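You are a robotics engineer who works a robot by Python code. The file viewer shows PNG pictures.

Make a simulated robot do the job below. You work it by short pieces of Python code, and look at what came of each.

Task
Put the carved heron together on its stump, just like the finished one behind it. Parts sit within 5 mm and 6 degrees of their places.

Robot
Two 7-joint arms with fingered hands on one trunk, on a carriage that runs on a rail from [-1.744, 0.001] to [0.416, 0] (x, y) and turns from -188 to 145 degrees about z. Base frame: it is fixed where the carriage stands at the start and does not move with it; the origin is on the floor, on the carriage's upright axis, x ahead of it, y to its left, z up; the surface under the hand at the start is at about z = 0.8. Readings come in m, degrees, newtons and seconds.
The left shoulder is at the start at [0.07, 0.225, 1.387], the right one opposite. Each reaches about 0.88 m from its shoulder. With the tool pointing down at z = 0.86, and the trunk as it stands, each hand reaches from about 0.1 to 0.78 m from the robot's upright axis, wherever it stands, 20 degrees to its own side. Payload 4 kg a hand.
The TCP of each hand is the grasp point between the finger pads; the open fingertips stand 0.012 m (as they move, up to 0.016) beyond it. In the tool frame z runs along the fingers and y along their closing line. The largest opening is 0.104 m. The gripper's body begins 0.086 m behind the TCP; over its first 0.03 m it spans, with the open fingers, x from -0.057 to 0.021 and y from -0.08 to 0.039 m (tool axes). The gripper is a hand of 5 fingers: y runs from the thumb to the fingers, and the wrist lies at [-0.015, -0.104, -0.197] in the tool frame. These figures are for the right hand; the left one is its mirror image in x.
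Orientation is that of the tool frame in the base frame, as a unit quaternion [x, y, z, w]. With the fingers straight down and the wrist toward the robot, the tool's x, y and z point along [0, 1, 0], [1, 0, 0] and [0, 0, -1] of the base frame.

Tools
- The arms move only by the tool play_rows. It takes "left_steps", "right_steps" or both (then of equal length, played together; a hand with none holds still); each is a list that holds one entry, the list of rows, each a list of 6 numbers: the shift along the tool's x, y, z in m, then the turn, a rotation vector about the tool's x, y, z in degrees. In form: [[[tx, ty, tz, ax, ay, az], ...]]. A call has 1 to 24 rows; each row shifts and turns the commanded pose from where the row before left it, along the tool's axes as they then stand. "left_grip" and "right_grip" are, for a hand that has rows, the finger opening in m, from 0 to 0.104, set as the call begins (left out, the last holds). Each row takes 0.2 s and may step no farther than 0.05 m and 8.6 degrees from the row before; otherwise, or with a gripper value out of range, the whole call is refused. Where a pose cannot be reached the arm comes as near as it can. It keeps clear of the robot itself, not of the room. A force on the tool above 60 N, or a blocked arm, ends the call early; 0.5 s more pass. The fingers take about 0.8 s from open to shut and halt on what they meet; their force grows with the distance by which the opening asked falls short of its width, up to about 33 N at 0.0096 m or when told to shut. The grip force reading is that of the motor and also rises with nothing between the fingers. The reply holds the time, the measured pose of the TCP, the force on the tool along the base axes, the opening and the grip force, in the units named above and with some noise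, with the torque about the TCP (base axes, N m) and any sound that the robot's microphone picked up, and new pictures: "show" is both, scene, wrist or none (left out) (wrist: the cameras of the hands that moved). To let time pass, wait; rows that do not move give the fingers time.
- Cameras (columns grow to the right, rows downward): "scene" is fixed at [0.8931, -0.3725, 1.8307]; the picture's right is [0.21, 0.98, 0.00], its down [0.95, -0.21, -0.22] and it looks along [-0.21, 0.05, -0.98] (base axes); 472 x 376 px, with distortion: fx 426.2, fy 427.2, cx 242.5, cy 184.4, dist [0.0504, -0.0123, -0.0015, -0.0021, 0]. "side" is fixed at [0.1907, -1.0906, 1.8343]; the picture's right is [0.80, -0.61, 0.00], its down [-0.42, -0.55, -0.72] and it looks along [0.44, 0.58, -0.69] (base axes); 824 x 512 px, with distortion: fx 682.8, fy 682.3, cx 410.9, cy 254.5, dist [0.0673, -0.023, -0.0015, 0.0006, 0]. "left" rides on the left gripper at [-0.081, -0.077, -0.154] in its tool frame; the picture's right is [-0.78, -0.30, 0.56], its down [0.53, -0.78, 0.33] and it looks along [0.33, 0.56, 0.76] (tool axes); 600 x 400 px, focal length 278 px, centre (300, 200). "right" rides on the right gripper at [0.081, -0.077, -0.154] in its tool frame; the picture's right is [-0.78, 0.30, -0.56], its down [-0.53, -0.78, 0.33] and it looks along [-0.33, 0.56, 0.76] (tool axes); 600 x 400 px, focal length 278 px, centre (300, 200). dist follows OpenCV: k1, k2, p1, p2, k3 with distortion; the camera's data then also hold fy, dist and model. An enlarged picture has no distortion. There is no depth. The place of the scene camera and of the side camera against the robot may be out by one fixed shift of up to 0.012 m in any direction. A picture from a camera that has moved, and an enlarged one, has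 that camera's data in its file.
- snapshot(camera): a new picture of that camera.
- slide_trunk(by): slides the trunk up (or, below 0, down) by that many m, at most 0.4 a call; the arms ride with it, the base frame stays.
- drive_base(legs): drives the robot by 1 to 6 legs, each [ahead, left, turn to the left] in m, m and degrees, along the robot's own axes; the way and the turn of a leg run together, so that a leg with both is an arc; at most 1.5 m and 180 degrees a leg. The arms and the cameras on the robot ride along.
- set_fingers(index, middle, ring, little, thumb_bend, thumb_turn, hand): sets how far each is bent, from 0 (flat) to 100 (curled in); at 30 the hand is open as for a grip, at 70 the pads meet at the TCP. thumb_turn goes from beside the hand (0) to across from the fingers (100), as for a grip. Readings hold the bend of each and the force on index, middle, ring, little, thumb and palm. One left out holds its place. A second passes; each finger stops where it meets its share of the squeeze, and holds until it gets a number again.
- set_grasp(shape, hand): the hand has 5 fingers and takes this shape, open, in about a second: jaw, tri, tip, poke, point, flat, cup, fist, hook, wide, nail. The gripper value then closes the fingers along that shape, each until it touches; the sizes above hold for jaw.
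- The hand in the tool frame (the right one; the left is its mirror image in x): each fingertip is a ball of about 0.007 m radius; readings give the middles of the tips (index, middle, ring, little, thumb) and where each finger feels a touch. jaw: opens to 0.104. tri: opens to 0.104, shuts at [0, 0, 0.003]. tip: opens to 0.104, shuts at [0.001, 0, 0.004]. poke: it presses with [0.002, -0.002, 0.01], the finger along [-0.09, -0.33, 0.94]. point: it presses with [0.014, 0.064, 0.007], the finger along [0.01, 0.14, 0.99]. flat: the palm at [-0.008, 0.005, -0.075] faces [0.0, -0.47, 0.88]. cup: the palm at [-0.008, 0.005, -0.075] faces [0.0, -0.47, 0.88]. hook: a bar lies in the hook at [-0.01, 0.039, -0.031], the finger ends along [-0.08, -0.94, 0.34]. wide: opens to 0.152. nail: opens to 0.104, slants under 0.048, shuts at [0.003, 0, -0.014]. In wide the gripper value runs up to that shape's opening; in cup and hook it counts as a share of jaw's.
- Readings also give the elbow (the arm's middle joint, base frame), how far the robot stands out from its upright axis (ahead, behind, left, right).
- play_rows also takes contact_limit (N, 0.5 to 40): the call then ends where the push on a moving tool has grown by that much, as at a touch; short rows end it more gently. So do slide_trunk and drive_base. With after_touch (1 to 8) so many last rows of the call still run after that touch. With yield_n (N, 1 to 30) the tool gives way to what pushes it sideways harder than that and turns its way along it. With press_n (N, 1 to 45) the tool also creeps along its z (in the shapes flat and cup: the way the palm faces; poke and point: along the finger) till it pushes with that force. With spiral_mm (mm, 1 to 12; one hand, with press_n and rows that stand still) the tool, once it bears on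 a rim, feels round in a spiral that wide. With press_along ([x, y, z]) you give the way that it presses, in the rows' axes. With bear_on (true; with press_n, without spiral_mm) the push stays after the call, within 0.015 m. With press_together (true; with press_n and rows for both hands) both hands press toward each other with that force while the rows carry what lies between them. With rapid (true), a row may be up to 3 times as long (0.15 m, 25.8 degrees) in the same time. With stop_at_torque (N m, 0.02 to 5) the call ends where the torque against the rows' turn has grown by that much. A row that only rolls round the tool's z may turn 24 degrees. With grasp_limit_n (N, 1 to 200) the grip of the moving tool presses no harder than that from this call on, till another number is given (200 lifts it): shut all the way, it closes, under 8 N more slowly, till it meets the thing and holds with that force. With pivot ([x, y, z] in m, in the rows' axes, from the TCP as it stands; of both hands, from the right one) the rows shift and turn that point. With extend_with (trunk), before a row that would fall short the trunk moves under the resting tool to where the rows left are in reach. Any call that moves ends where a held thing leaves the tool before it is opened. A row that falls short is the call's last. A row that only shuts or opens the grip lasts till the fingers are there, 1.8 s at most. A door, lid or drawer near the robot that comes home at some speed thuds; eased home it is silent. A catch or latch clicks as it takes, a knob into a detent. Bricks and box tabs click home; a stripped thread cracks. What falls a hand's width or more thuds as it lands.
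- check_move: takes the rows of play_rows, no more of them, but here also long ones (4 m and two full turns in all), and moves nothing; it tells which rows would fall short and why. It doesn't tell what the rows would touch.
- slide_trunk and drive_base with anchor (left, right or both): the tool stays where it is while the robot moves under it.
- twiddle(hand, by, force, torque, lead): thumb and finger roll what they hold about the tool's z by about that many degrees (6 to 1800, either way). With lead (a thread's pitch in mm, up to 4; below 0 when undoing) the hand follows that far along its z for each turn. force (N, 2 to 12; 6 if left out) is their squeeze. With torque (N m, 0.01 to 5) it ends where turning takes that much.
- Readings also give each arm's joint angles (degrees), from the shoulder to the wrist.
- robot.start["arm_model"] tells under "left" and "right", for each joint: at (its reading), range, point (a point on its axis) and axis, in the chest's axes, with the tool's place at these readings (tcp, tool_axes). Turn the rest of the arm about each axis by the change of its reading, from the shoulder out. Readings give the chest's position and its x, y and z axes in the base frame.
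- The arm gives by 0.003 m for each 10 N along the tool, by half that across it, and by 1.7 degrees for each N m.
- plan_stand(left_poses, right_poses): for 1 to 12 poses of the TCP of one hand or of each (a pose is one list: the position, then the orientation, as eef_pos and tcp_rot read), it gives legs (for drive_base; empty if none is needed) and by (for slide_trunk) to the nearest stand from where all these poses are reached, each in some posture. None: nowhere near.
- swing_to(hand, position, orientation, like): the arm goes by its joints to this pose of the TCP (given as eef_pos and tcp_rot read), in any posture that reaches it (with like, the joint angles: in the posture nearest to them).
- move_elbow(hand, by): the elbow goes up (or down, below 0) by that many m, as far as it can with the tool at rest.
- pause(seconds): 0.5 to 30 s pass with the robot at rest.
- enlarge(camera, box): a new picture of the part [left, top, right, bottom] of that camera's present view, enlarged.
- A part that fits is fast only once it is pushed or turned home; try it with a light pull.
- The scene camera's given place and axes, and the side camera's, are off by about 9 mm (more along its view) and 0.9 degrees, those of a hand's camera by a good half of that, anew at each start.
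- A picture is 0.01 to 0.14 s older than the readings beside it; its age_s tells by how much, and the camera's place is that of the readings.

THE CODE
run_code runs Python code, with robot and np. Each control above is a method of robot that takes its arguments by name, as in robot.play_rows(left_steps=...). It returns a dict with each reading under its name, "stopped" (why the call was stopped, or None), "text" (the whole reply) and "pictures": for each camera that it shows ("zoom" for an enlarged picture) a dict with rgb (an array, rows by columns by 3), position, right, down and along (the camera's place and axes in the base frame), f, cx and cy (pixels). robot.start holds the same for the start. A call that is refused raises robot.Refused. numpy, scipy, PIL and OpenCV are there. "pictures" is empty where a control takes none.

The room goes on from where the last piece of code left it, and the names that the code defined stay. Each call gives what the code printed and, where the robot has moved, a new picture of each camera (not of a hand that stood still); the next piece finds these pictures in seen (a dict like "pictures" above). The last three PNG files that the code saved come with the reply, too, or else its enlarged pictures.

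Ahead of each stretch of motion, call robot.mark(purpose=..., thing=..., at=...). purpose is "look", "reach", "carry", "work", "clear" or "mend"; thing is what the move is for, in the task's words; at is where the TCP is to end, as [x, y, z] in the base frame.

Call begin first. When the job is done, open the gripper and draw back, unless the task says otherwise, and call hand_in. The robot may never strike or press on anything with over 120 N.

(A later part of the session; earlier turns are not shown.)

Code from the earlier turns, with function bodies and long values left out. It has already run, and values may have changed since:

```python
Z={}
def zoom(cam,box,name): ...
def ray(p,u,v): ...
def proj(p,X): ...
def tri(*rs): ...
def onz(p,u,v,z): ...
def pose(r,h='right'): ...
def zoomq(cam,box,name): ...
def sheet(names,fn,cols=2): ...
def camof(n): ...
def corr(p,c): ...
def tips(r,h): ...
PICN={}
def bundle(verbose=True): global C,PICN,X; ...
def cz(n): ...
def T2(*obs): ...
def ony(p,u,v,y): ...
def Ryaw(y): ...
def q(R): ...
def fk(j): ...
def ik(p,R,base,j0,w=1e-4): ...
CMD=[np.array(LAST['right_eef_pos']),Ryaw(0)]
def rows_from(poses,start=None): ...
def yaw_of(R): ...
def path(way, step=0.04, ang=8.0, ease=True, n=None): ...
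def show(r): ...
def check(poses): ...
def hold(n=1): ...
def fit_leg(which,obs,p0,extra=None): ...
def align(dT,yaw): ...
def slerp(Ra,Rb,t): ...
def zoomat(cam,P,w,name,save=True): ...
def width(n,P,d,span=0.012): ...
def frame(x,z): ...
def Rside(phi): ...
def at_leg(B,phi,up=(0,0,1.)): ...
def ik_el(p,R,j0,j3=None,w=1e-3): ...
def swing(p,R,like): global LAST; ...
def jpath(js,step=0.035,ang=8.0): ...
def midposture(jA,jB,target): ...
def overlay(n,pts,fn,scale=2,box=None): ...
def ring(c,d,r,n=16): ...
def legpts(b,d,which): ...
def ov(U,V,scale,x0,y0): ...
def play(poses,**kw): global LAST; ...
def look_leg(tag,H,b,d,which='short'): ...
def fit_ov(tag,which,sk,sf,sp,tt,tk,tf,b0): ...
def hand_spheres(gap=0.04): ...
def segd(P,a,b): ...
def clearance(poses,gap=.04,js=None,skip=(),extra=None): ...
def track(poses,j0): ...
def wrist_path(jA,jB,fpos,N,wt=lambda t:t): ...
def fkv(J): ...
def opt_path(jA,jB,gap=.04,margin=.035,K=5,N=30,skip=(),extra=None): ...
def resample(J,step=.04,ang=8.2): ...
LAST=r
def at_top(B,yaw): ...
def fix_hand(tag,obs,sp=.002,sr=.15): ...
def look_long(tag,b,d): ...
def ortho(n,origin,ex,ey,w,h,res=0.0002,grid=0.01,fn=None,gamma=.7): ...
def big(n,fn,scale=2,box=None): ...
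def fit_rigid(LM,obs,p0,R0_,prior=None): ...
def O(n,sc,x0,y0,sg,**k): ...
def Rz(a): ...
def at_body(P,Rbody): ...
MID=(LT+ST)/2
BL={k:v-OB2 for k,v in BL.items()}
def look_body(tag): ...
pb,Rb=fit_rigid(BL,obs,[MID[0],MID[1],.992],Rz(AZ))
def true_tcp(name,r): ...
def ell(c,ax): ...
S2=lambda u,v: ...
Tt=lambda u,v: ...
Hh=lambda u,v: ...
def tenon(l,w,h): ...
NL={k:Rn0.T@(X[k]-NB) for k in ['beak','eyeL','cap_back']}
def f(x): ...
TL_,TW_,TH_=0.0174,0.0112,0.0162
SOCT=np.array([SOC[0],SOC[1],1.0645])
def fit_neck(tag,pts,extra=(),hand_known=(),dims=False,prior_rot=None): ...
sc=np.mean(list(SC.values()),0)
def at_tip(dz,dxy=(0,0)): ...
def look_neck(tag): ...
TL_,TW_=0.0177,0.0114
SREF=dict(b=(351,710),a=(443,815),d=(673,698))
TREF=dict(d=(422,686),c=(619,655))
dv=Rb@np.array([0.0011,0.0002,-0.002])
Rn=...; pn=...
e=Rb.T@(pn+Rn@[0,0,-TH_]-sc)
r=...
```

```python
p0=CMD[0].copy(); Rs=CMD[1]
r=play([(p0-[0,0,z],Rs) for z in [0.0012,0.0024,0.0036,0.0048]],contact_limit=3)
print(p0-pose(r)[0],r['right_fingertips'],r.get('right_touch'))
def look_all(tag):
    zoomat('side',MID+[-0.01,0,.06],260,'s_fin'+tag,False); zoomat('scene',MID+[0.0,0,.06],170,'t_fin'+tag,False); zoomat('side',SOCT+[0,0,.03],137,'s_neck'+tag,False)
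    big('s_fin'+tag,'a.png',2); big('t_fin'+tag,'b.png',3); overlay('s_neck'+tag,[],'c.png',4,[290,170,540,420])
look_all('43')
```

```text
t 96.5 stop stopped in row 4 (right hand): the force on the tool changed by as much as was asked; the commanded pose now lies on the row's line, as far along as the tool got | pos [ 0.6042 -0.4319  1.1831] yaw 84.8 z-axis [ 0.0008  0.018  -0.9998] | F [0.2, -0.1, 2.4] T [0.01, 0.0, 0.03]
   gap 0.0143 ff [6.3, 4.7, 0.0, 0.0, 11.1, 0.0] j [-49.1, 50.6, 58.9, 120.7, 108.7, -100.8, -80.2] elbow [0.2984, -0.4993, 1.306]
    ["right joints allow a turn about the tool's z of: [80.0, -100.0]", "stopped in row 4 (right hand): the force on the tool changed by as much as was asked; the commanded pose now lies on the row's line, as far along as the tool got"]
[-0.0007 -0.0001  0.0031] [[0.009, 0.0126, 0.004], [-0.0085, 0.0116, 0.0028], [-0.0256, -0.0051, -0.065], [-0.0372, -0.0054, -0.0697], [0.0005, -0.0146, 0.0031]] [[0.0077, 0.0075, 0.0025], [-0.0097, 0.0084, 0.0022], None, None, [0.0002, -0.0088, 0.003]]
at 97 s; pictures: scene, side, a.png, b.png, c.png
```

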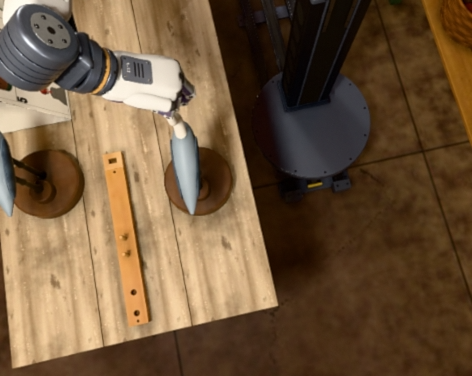

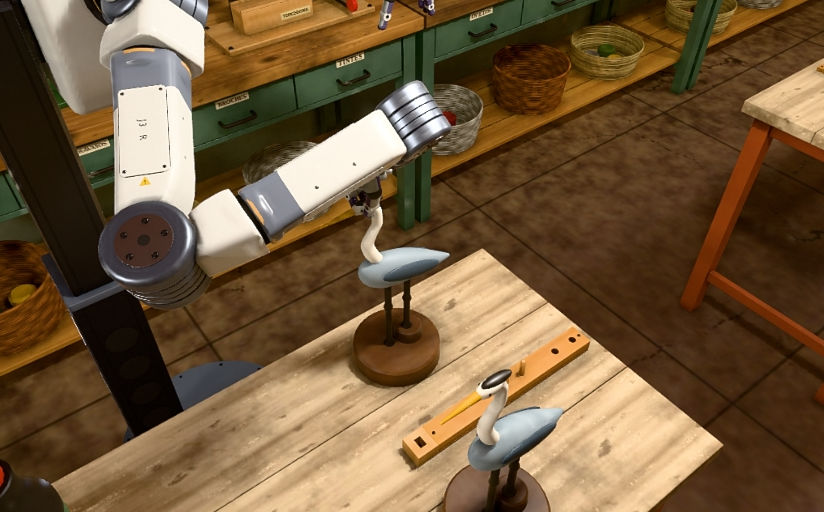

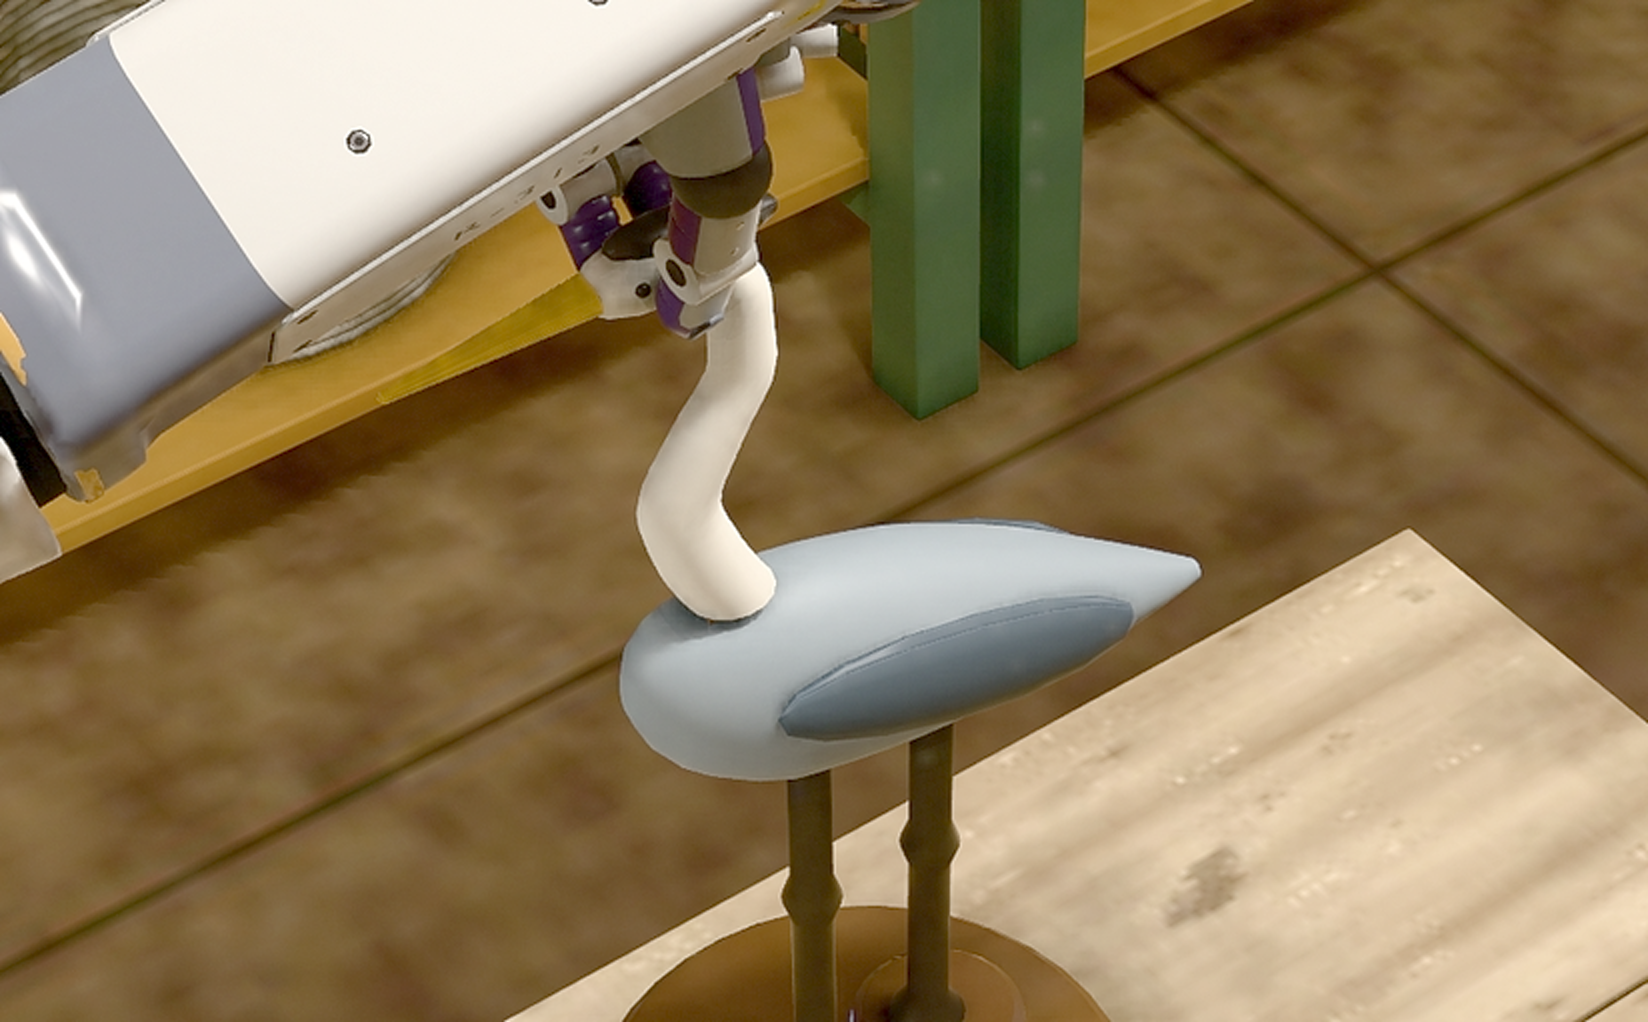

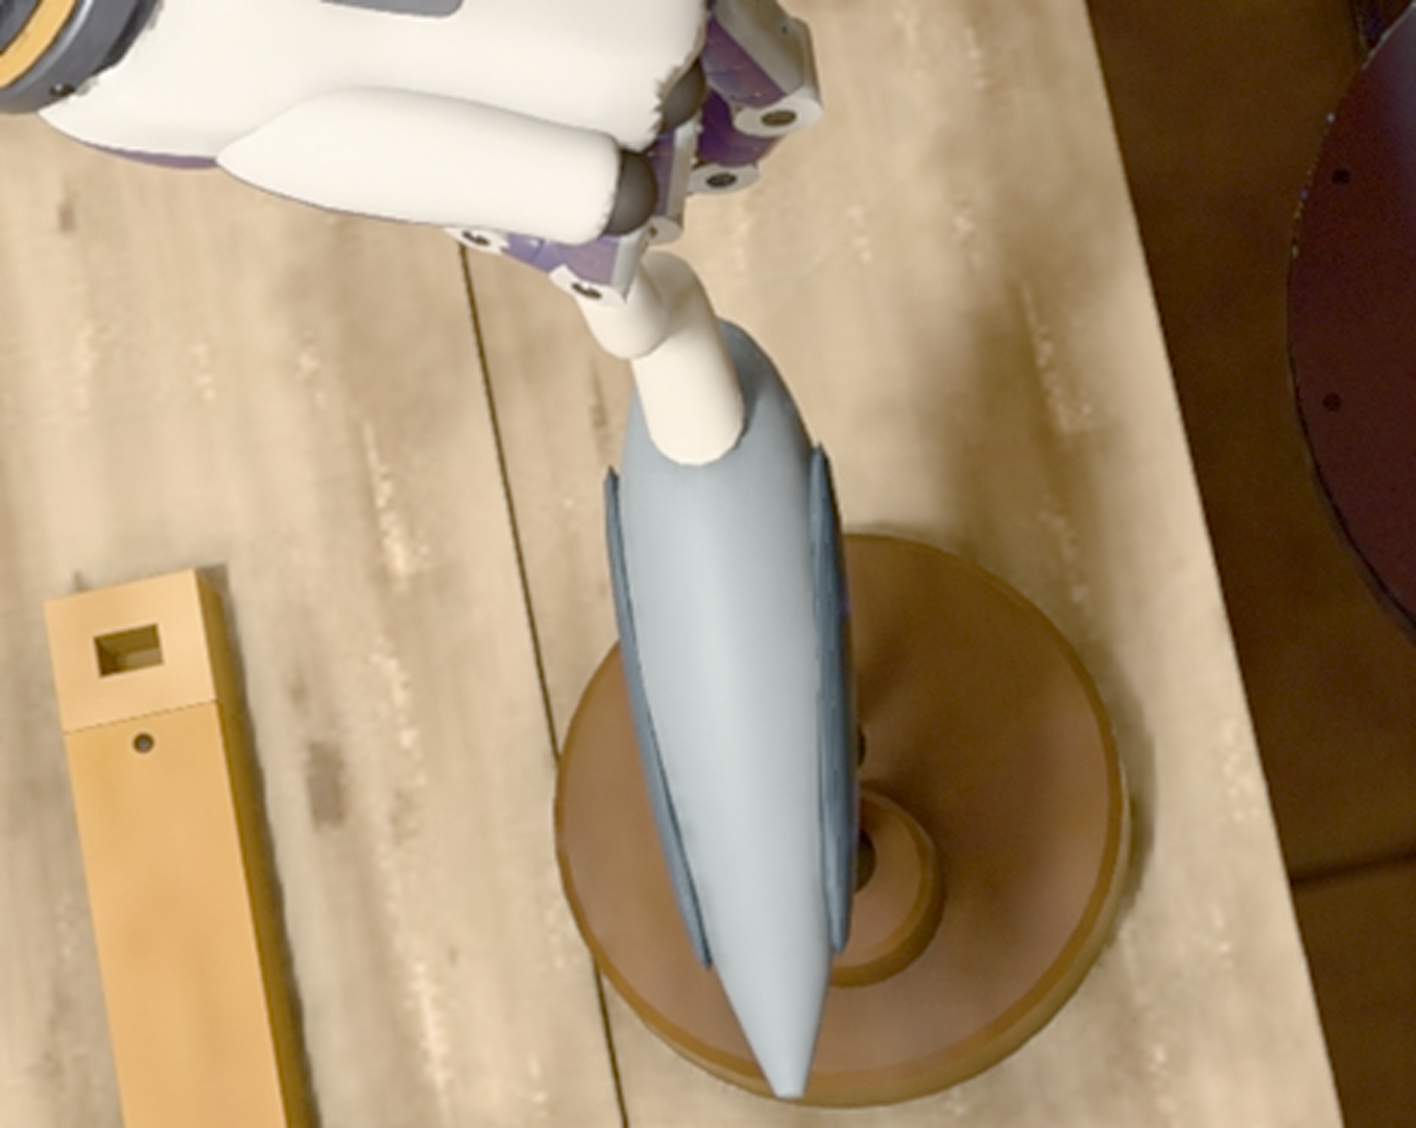

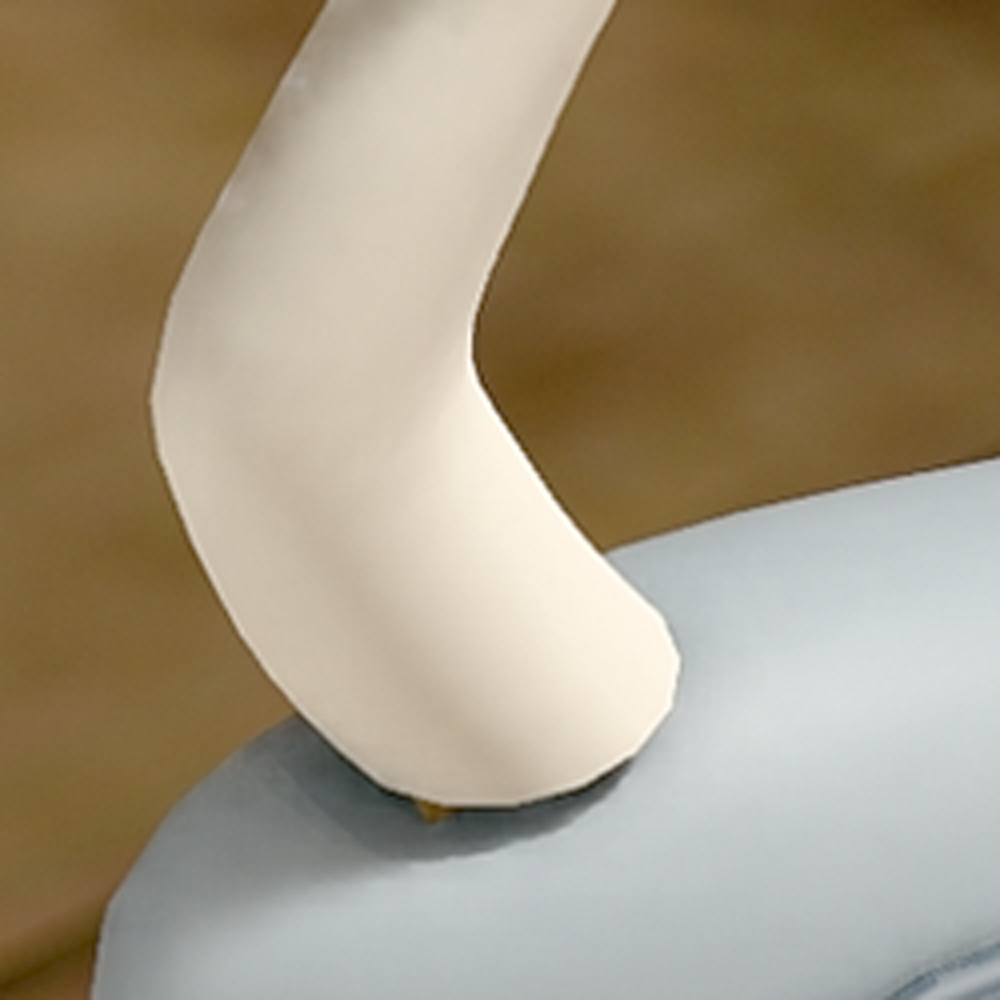

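```python
import inspect
obs=O('s_fin43',2,0,0,0.0007,tail=(1196,565),wl=(779,720))+O('t_fin43',3,0,0,0.0007,tail=(790,1095),wl=(611,466),wr=(819,444))
def prior(p,R):
    return list((p-np.array([MID[0]+.0005,MID[1],.992]))/0.0015)+list(R[:2,2]/0.02)
pB,RB=fit_rigid(BL,obs,[MID[0],MID[1],.992],Rz(176.4),prior)
print('tail',pB+RB@BL['tail'])
look_all('44')
```

```text
pos [ 0.6591 -0.4323  0.9922] rot vs nominal (deg, base xyz) [ 0.4134 -1.1738 -2.5178] 
 res [-0.8  0.5  0.3 -0.5 -0.1 -0.6 -0.   0.2  0.4  0.2  0.5 -0.6  0.1 -1.  -0.3] 
 sd [0.6707 0.8524 1.0024 1.0192 0.7015 0.6081]
tail [ 0.7592 -0.4439  1.0033]
at 97 s; pictures: a.png, b.png, c.png
```

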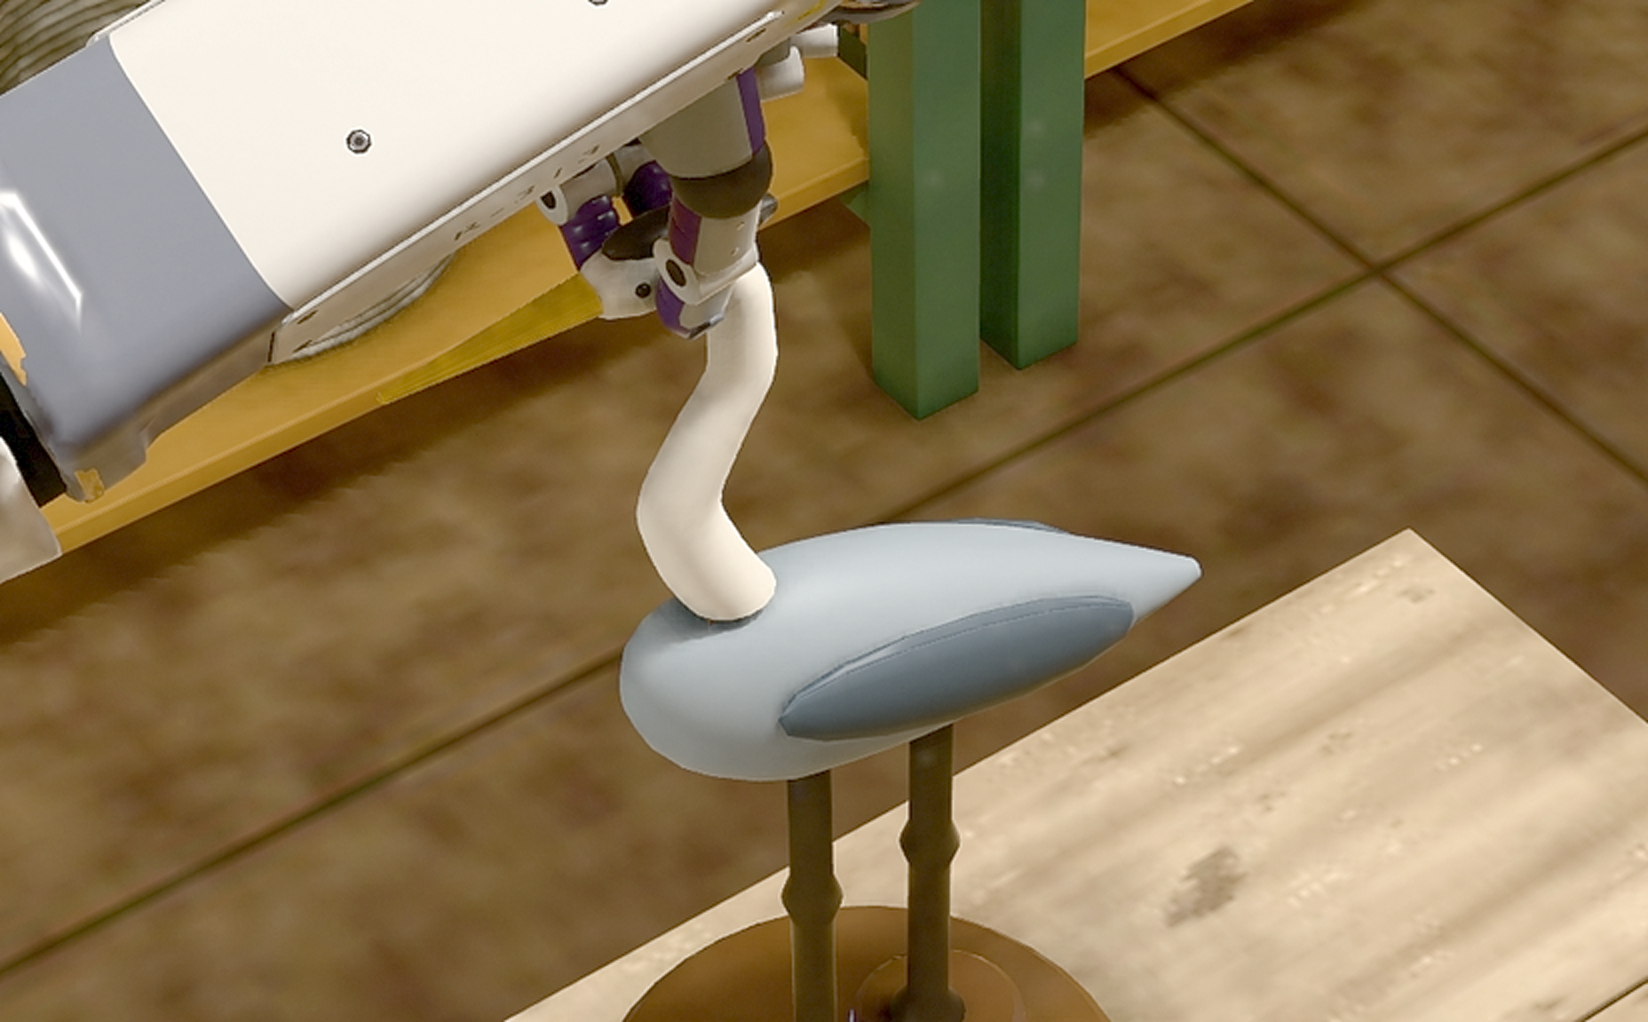

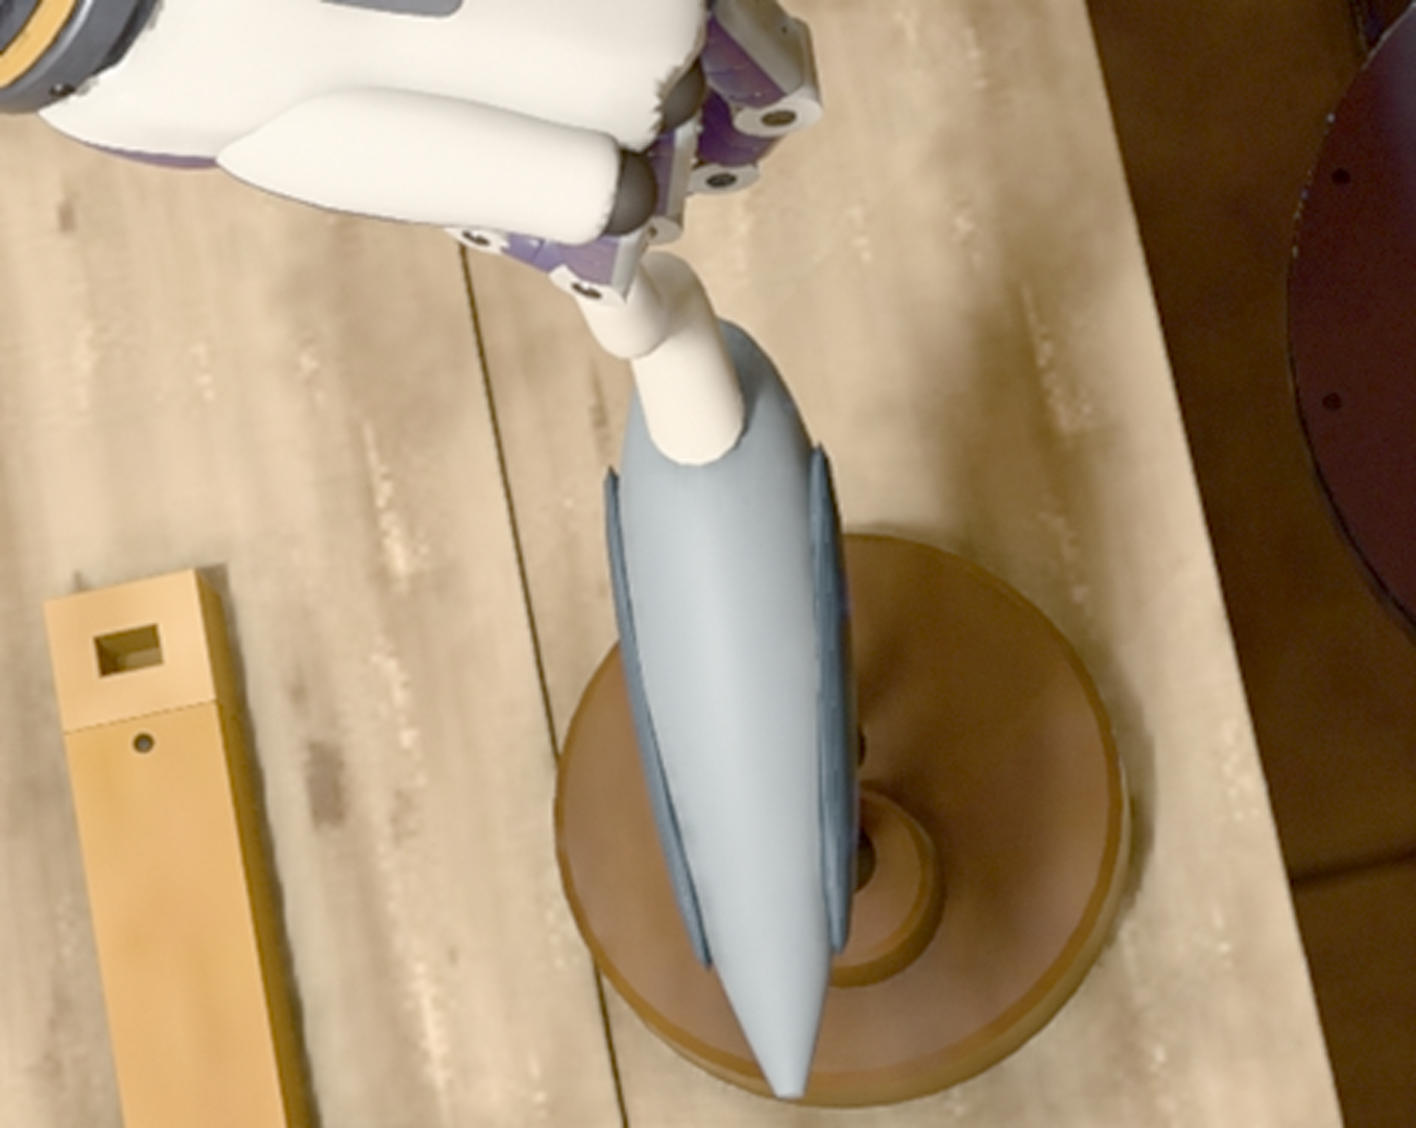

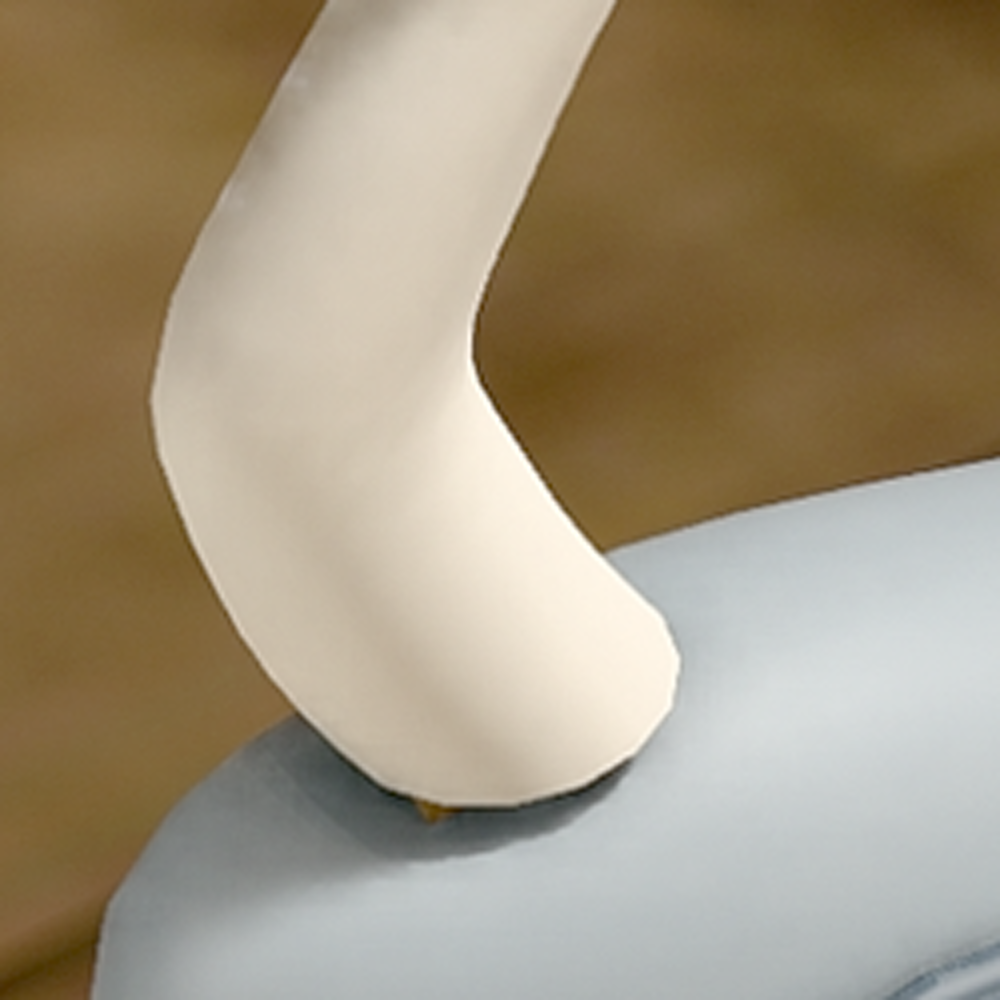

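```python
print(LAST['text'])
r=robot.snapshot(camera='right'); Z['r_fin44']=r['pictures']['right']
big('r_fin44','a.png',2)
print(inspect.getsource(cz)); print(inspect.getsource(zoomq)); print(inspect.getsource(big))
print([k for k in Z.keys()][-30:])
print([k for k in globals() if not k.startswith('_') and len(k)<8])
```

```text
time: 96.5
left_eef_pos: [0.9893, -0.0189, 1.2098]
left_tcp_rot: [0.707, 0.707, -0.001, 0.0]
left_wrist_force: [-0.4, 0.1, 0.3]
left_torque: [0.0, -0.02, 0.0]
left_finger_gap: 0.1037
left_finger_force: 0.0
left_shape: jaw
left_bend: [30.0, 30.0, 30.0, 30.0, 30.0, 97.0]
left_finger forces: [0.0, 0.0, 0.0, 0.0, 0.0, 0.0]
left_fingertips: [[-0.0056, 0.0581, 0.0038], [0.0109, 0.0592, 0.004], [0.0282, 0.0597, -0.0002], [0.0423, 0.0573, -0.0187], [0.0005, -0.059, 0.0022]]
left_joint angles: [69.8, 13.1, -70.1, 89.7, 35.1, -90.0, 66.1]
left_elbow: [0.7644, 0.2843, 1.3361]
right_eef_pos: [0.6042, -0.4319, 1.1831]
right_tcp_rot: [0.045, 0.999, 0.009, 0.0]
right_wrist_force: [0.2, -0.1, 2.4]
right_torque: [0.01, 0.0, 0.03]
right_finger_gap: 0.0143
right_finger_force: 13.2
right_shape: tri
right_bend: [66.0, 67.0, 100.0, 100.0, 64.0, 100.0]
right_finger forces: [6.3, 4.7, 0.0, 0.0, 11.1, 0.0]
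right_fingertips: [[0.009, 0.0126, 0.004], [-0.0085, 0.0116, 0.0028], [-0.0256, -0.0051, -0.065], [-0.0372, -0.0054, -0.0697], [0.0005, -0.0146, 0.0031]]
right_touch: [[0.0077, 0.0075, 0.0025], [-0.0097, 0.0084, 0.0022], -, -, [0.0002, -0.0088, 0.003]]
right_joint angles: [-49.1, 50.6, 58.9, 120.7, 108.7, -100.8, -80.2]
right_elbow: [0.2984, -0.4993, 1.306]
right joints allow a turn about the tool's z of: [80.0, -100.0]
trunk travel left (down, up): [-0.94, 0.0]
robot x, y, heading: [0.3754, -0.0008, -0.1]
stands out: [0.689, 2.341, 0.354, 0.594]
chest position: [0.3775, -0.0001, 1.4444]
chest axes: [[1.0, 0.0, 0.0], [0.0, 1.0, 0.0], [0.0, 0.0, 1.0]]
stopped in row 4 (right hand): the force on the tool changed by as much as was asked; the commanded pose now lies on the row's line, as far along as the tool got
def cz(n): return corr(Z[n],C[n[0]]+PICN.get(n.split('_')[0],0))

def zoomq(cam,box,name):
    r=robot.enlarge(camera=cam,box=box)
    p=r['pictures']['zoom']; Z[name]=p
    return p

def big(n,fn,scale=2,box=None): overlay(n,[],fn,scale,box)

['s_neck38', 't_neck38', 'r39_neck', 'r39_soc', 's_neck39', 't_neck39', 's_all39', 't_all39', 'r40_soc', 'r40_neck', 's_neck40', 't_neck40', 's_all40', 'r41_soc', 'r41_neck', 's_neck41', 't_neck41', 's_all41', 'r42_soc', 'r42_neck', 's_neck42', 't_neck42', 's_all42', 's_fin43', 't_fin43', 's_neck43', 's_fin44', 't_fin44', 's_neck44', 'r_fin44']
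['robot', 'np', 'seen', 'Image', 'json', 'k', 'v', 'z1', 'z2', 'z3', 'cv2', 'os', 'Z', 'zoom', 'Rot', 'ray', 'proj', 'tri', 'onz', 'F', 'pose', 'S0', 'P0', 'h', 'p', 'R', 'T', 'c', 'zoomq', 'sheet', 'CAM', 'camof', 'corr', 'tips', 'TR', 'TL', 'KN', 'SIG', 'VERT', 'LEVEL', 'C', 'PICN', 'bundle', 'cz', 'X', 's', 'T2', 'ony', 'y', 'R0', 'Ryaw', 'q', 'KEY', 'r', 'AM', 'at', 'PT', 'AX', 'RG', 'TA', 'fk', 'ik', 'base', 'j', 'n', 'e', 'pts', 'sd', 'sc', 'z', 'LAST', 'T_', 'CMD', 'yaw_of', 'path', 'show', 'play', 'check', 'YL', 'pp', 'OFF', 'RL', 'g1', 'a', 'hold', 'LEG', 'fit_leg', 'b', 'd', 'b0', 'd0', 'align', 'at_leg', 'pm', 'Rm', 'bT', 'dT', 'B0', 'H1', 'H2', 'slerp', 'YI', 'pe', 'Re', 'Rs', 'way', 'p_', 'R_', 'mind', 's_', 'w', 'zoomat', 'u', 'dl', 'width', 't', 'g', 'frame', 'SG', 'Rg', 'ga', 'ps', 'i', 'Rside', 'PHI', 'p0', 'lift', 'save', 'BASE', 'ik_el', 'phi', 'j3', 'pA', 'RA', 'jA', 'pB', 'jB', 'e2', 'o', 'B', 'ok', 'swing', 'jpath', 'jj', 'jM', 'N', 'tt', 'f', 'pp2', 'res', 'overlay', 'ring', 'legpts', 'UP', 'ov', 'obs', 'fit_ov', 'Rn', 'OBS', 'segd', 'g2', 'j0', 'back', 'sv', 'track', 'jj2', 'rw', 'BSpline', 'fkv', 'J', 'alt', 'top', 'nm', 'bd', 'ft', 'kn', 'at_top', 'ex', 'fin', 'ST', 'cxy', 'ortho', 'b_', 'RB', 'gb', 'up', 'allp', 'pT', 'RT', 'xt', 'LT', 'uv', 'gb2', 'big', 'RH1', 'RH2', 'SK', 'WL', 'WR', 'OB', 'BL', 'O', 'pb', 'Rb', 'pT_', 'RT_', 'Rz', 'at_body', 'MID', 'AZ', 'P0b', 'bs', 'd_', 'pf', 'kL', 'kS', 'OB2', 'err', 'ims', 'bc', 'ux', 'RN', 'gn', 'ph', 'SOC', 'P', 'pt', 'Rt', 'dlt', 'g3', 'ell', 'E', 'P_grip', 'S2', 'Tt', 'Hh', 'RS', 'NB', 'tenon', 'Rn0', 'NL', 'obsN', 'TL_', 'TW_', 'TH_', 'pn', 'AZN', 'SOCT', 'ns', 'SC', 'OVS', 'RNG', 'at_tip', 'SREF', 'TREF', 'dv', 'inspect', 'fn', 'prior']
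at 97 s; pictures: a.png
```

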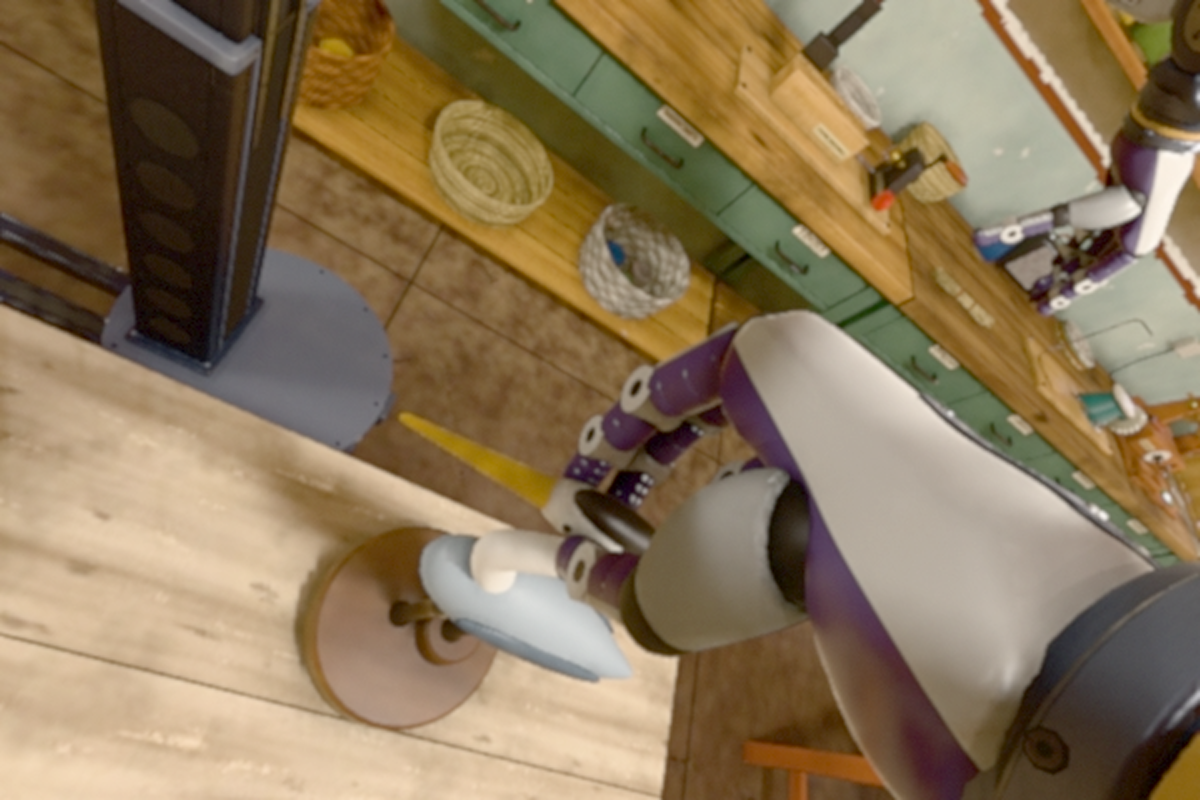

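```python
print(PICN.keys() if hasattr(PICN,'keys') else PICN)
zoomq('right',[180,170,360,290],'r44_neck'); big('r44_neck','a.png',2)
zoomat('side',np.array([0.575,-0.428,1.18]),137,'s_head44',False); big('s_head44','b.png',2)
```

```text
dict_keys(['l0', 'r0', 'r1', 'r2', 'r3', 'r7', 'r24', 'r25', 'r26', 'r27', 'r28', 'r30', 'r32', 'r33', 'r35', 'r36', 'r38', 'r39', 'r40', 'r41'])
at 97 s; pictures: a.png, b.png
```

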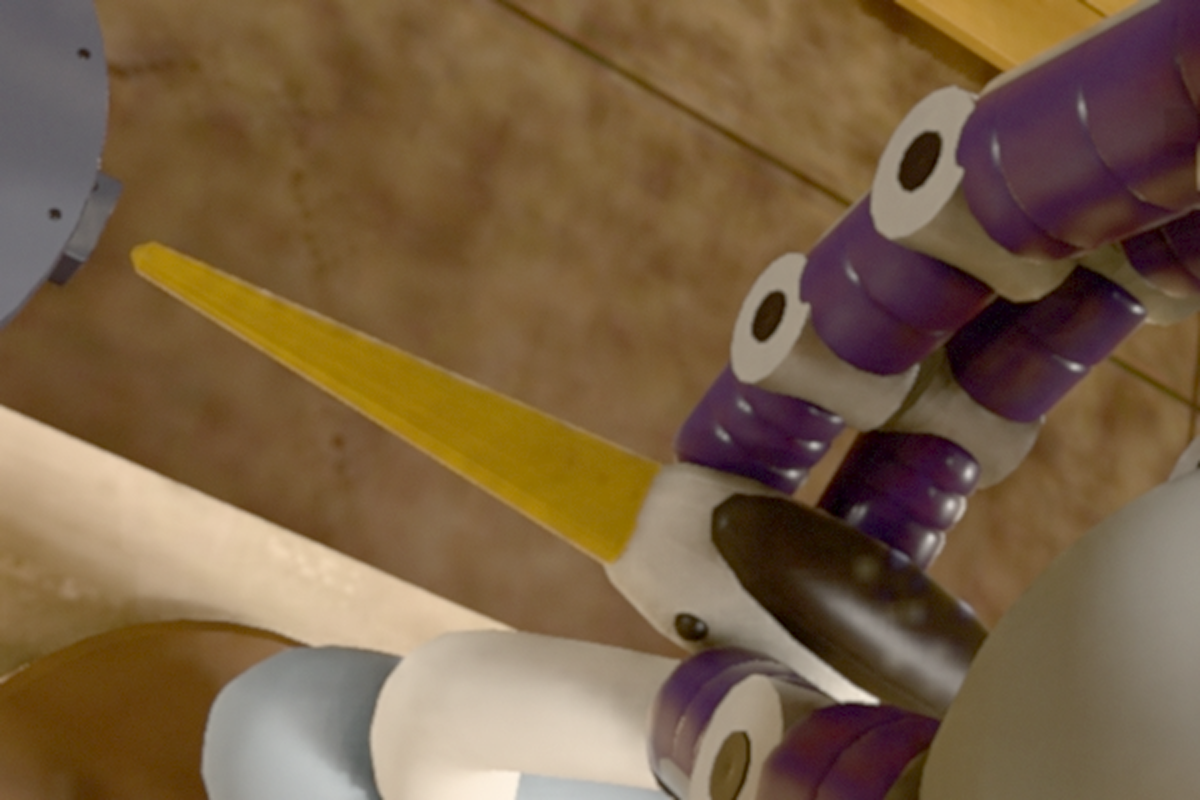

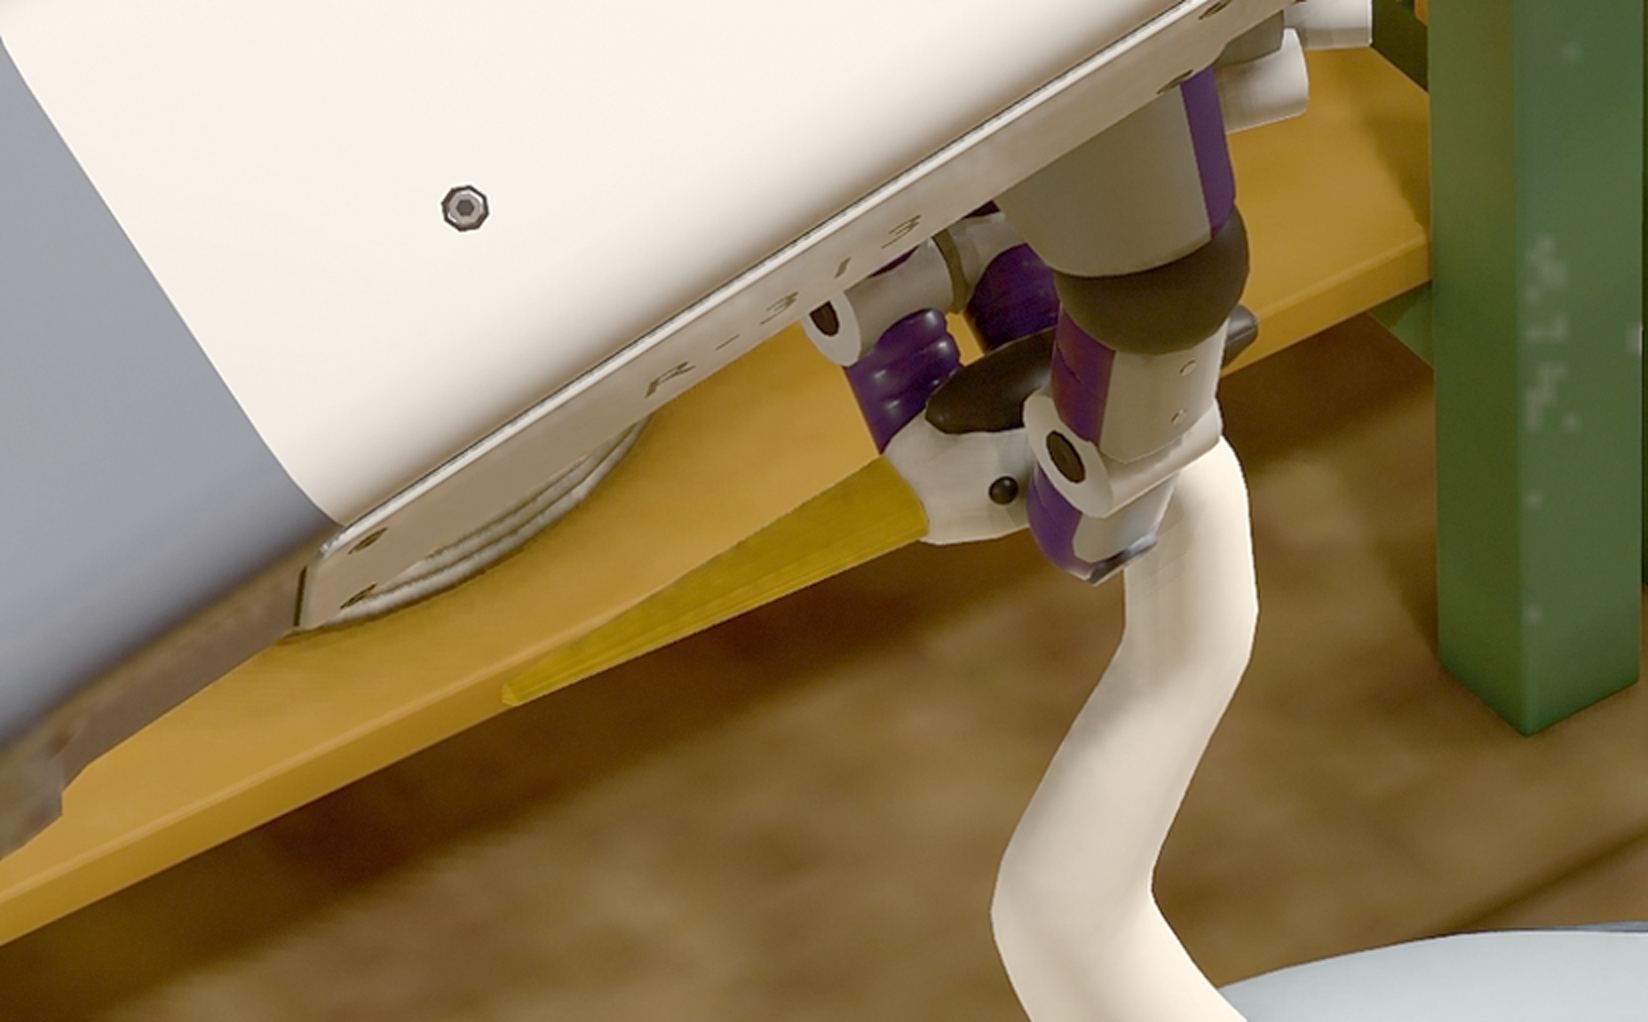

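```python
bk=T2(('r44_neck',*ov(135,257,2,0,0)),('s_head44',*ov(503,696,2,0,0)))
ey=T2(('r44_neck',*ov(690,627,2,0,0)),('s_head44',*ov(1003,490,2,0,0)))
print(bk,ey)
RI=Rz(176.6)
for k_ in ('beak','eyeL','cap_back'): print(k_,SOCT+RI@NL[k_])
obsN2=O('r44_neck',2,0,0,.0006,beak=(135,257),eyeL=(690,627))+O('s_head44',2,0,0,.0006,beak=(503,696),eyeL=(1003,490),cap_back=(1255,322))
soc=pB+RB@np.array([0.0388,0,0.0722])
print('socket now',soc)
pN,RNn=fit_rigid(NL,obsN2,SOCT,RI,lambda p,R:list((p-soc)/0.0012))
```

```text
(array([ 0.5335, -0.4214,  1.1681]), [0.7, 0.7]) (array([ 0.5954, -0.4375,  1.1802]), [0.8, 0.8])
beak [ 0.5324 -0.4236  1.1743]
eyeL [ 0.5947 -0.4365  1.1865]
cap_back [ 0.6342 -0.4298  1.19  ]
socket now [ 0.6191 -0.4286  1.0636]
pos [ 0.6199 -0.4287  1.0604] rot vs nominal (deg, base xyz) [ 2.0689 -0.2223 -3.0031] 
 res [-1.4 -1.2 -1.8  0.7  0.7 -1.   1.  -1.   0.1 -1.4  0.7 -0.1 -2.7] 
 sd [1.0617 1.1924 0.8128 0.6242 0.5241 0.573 ]
at 97 s; pictures: none, as the robot has not moved
```

```python
pt=CMD[0]+np.array([0.0,0.0015,0.0]); Rt=Rz(3.0)@CMD[1]
robot.mark(purpose='carry',thing='neck and head of the heron',at=[float(v) for v in pt])
r=play(path([(pt,Rt)],n=3))
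print(r['right_wrist_force'],r['right_torque'])
look_all('45')
```

```text
t 97.4 stop None | pos [ 0.6038 -0.4297  1.1826] yaw 87.8 z-axis [ 0.0003  0.018  -0.9998] | F [-0.2, -0.4, 2.0] T [0.0, -0.03, -0.01]
   gap 0.0142 ff [7.4, 4.3, 0.0, 0.0, 11.6, 0.0] j [-48.9, 51.5, 58.1, 120.6, 109.0, -101.6, -82.0] elbow [0.3044, -0.5013, 1.3046]
    ["right joints allow a turn about the tool's z of: [80.0, -100.0]"]
[-0.2, -0.4, 2.0] [0.0, -0.03, -0.01]
at 97 s; pictures: scene, side, a.png, b.png, c.png
```

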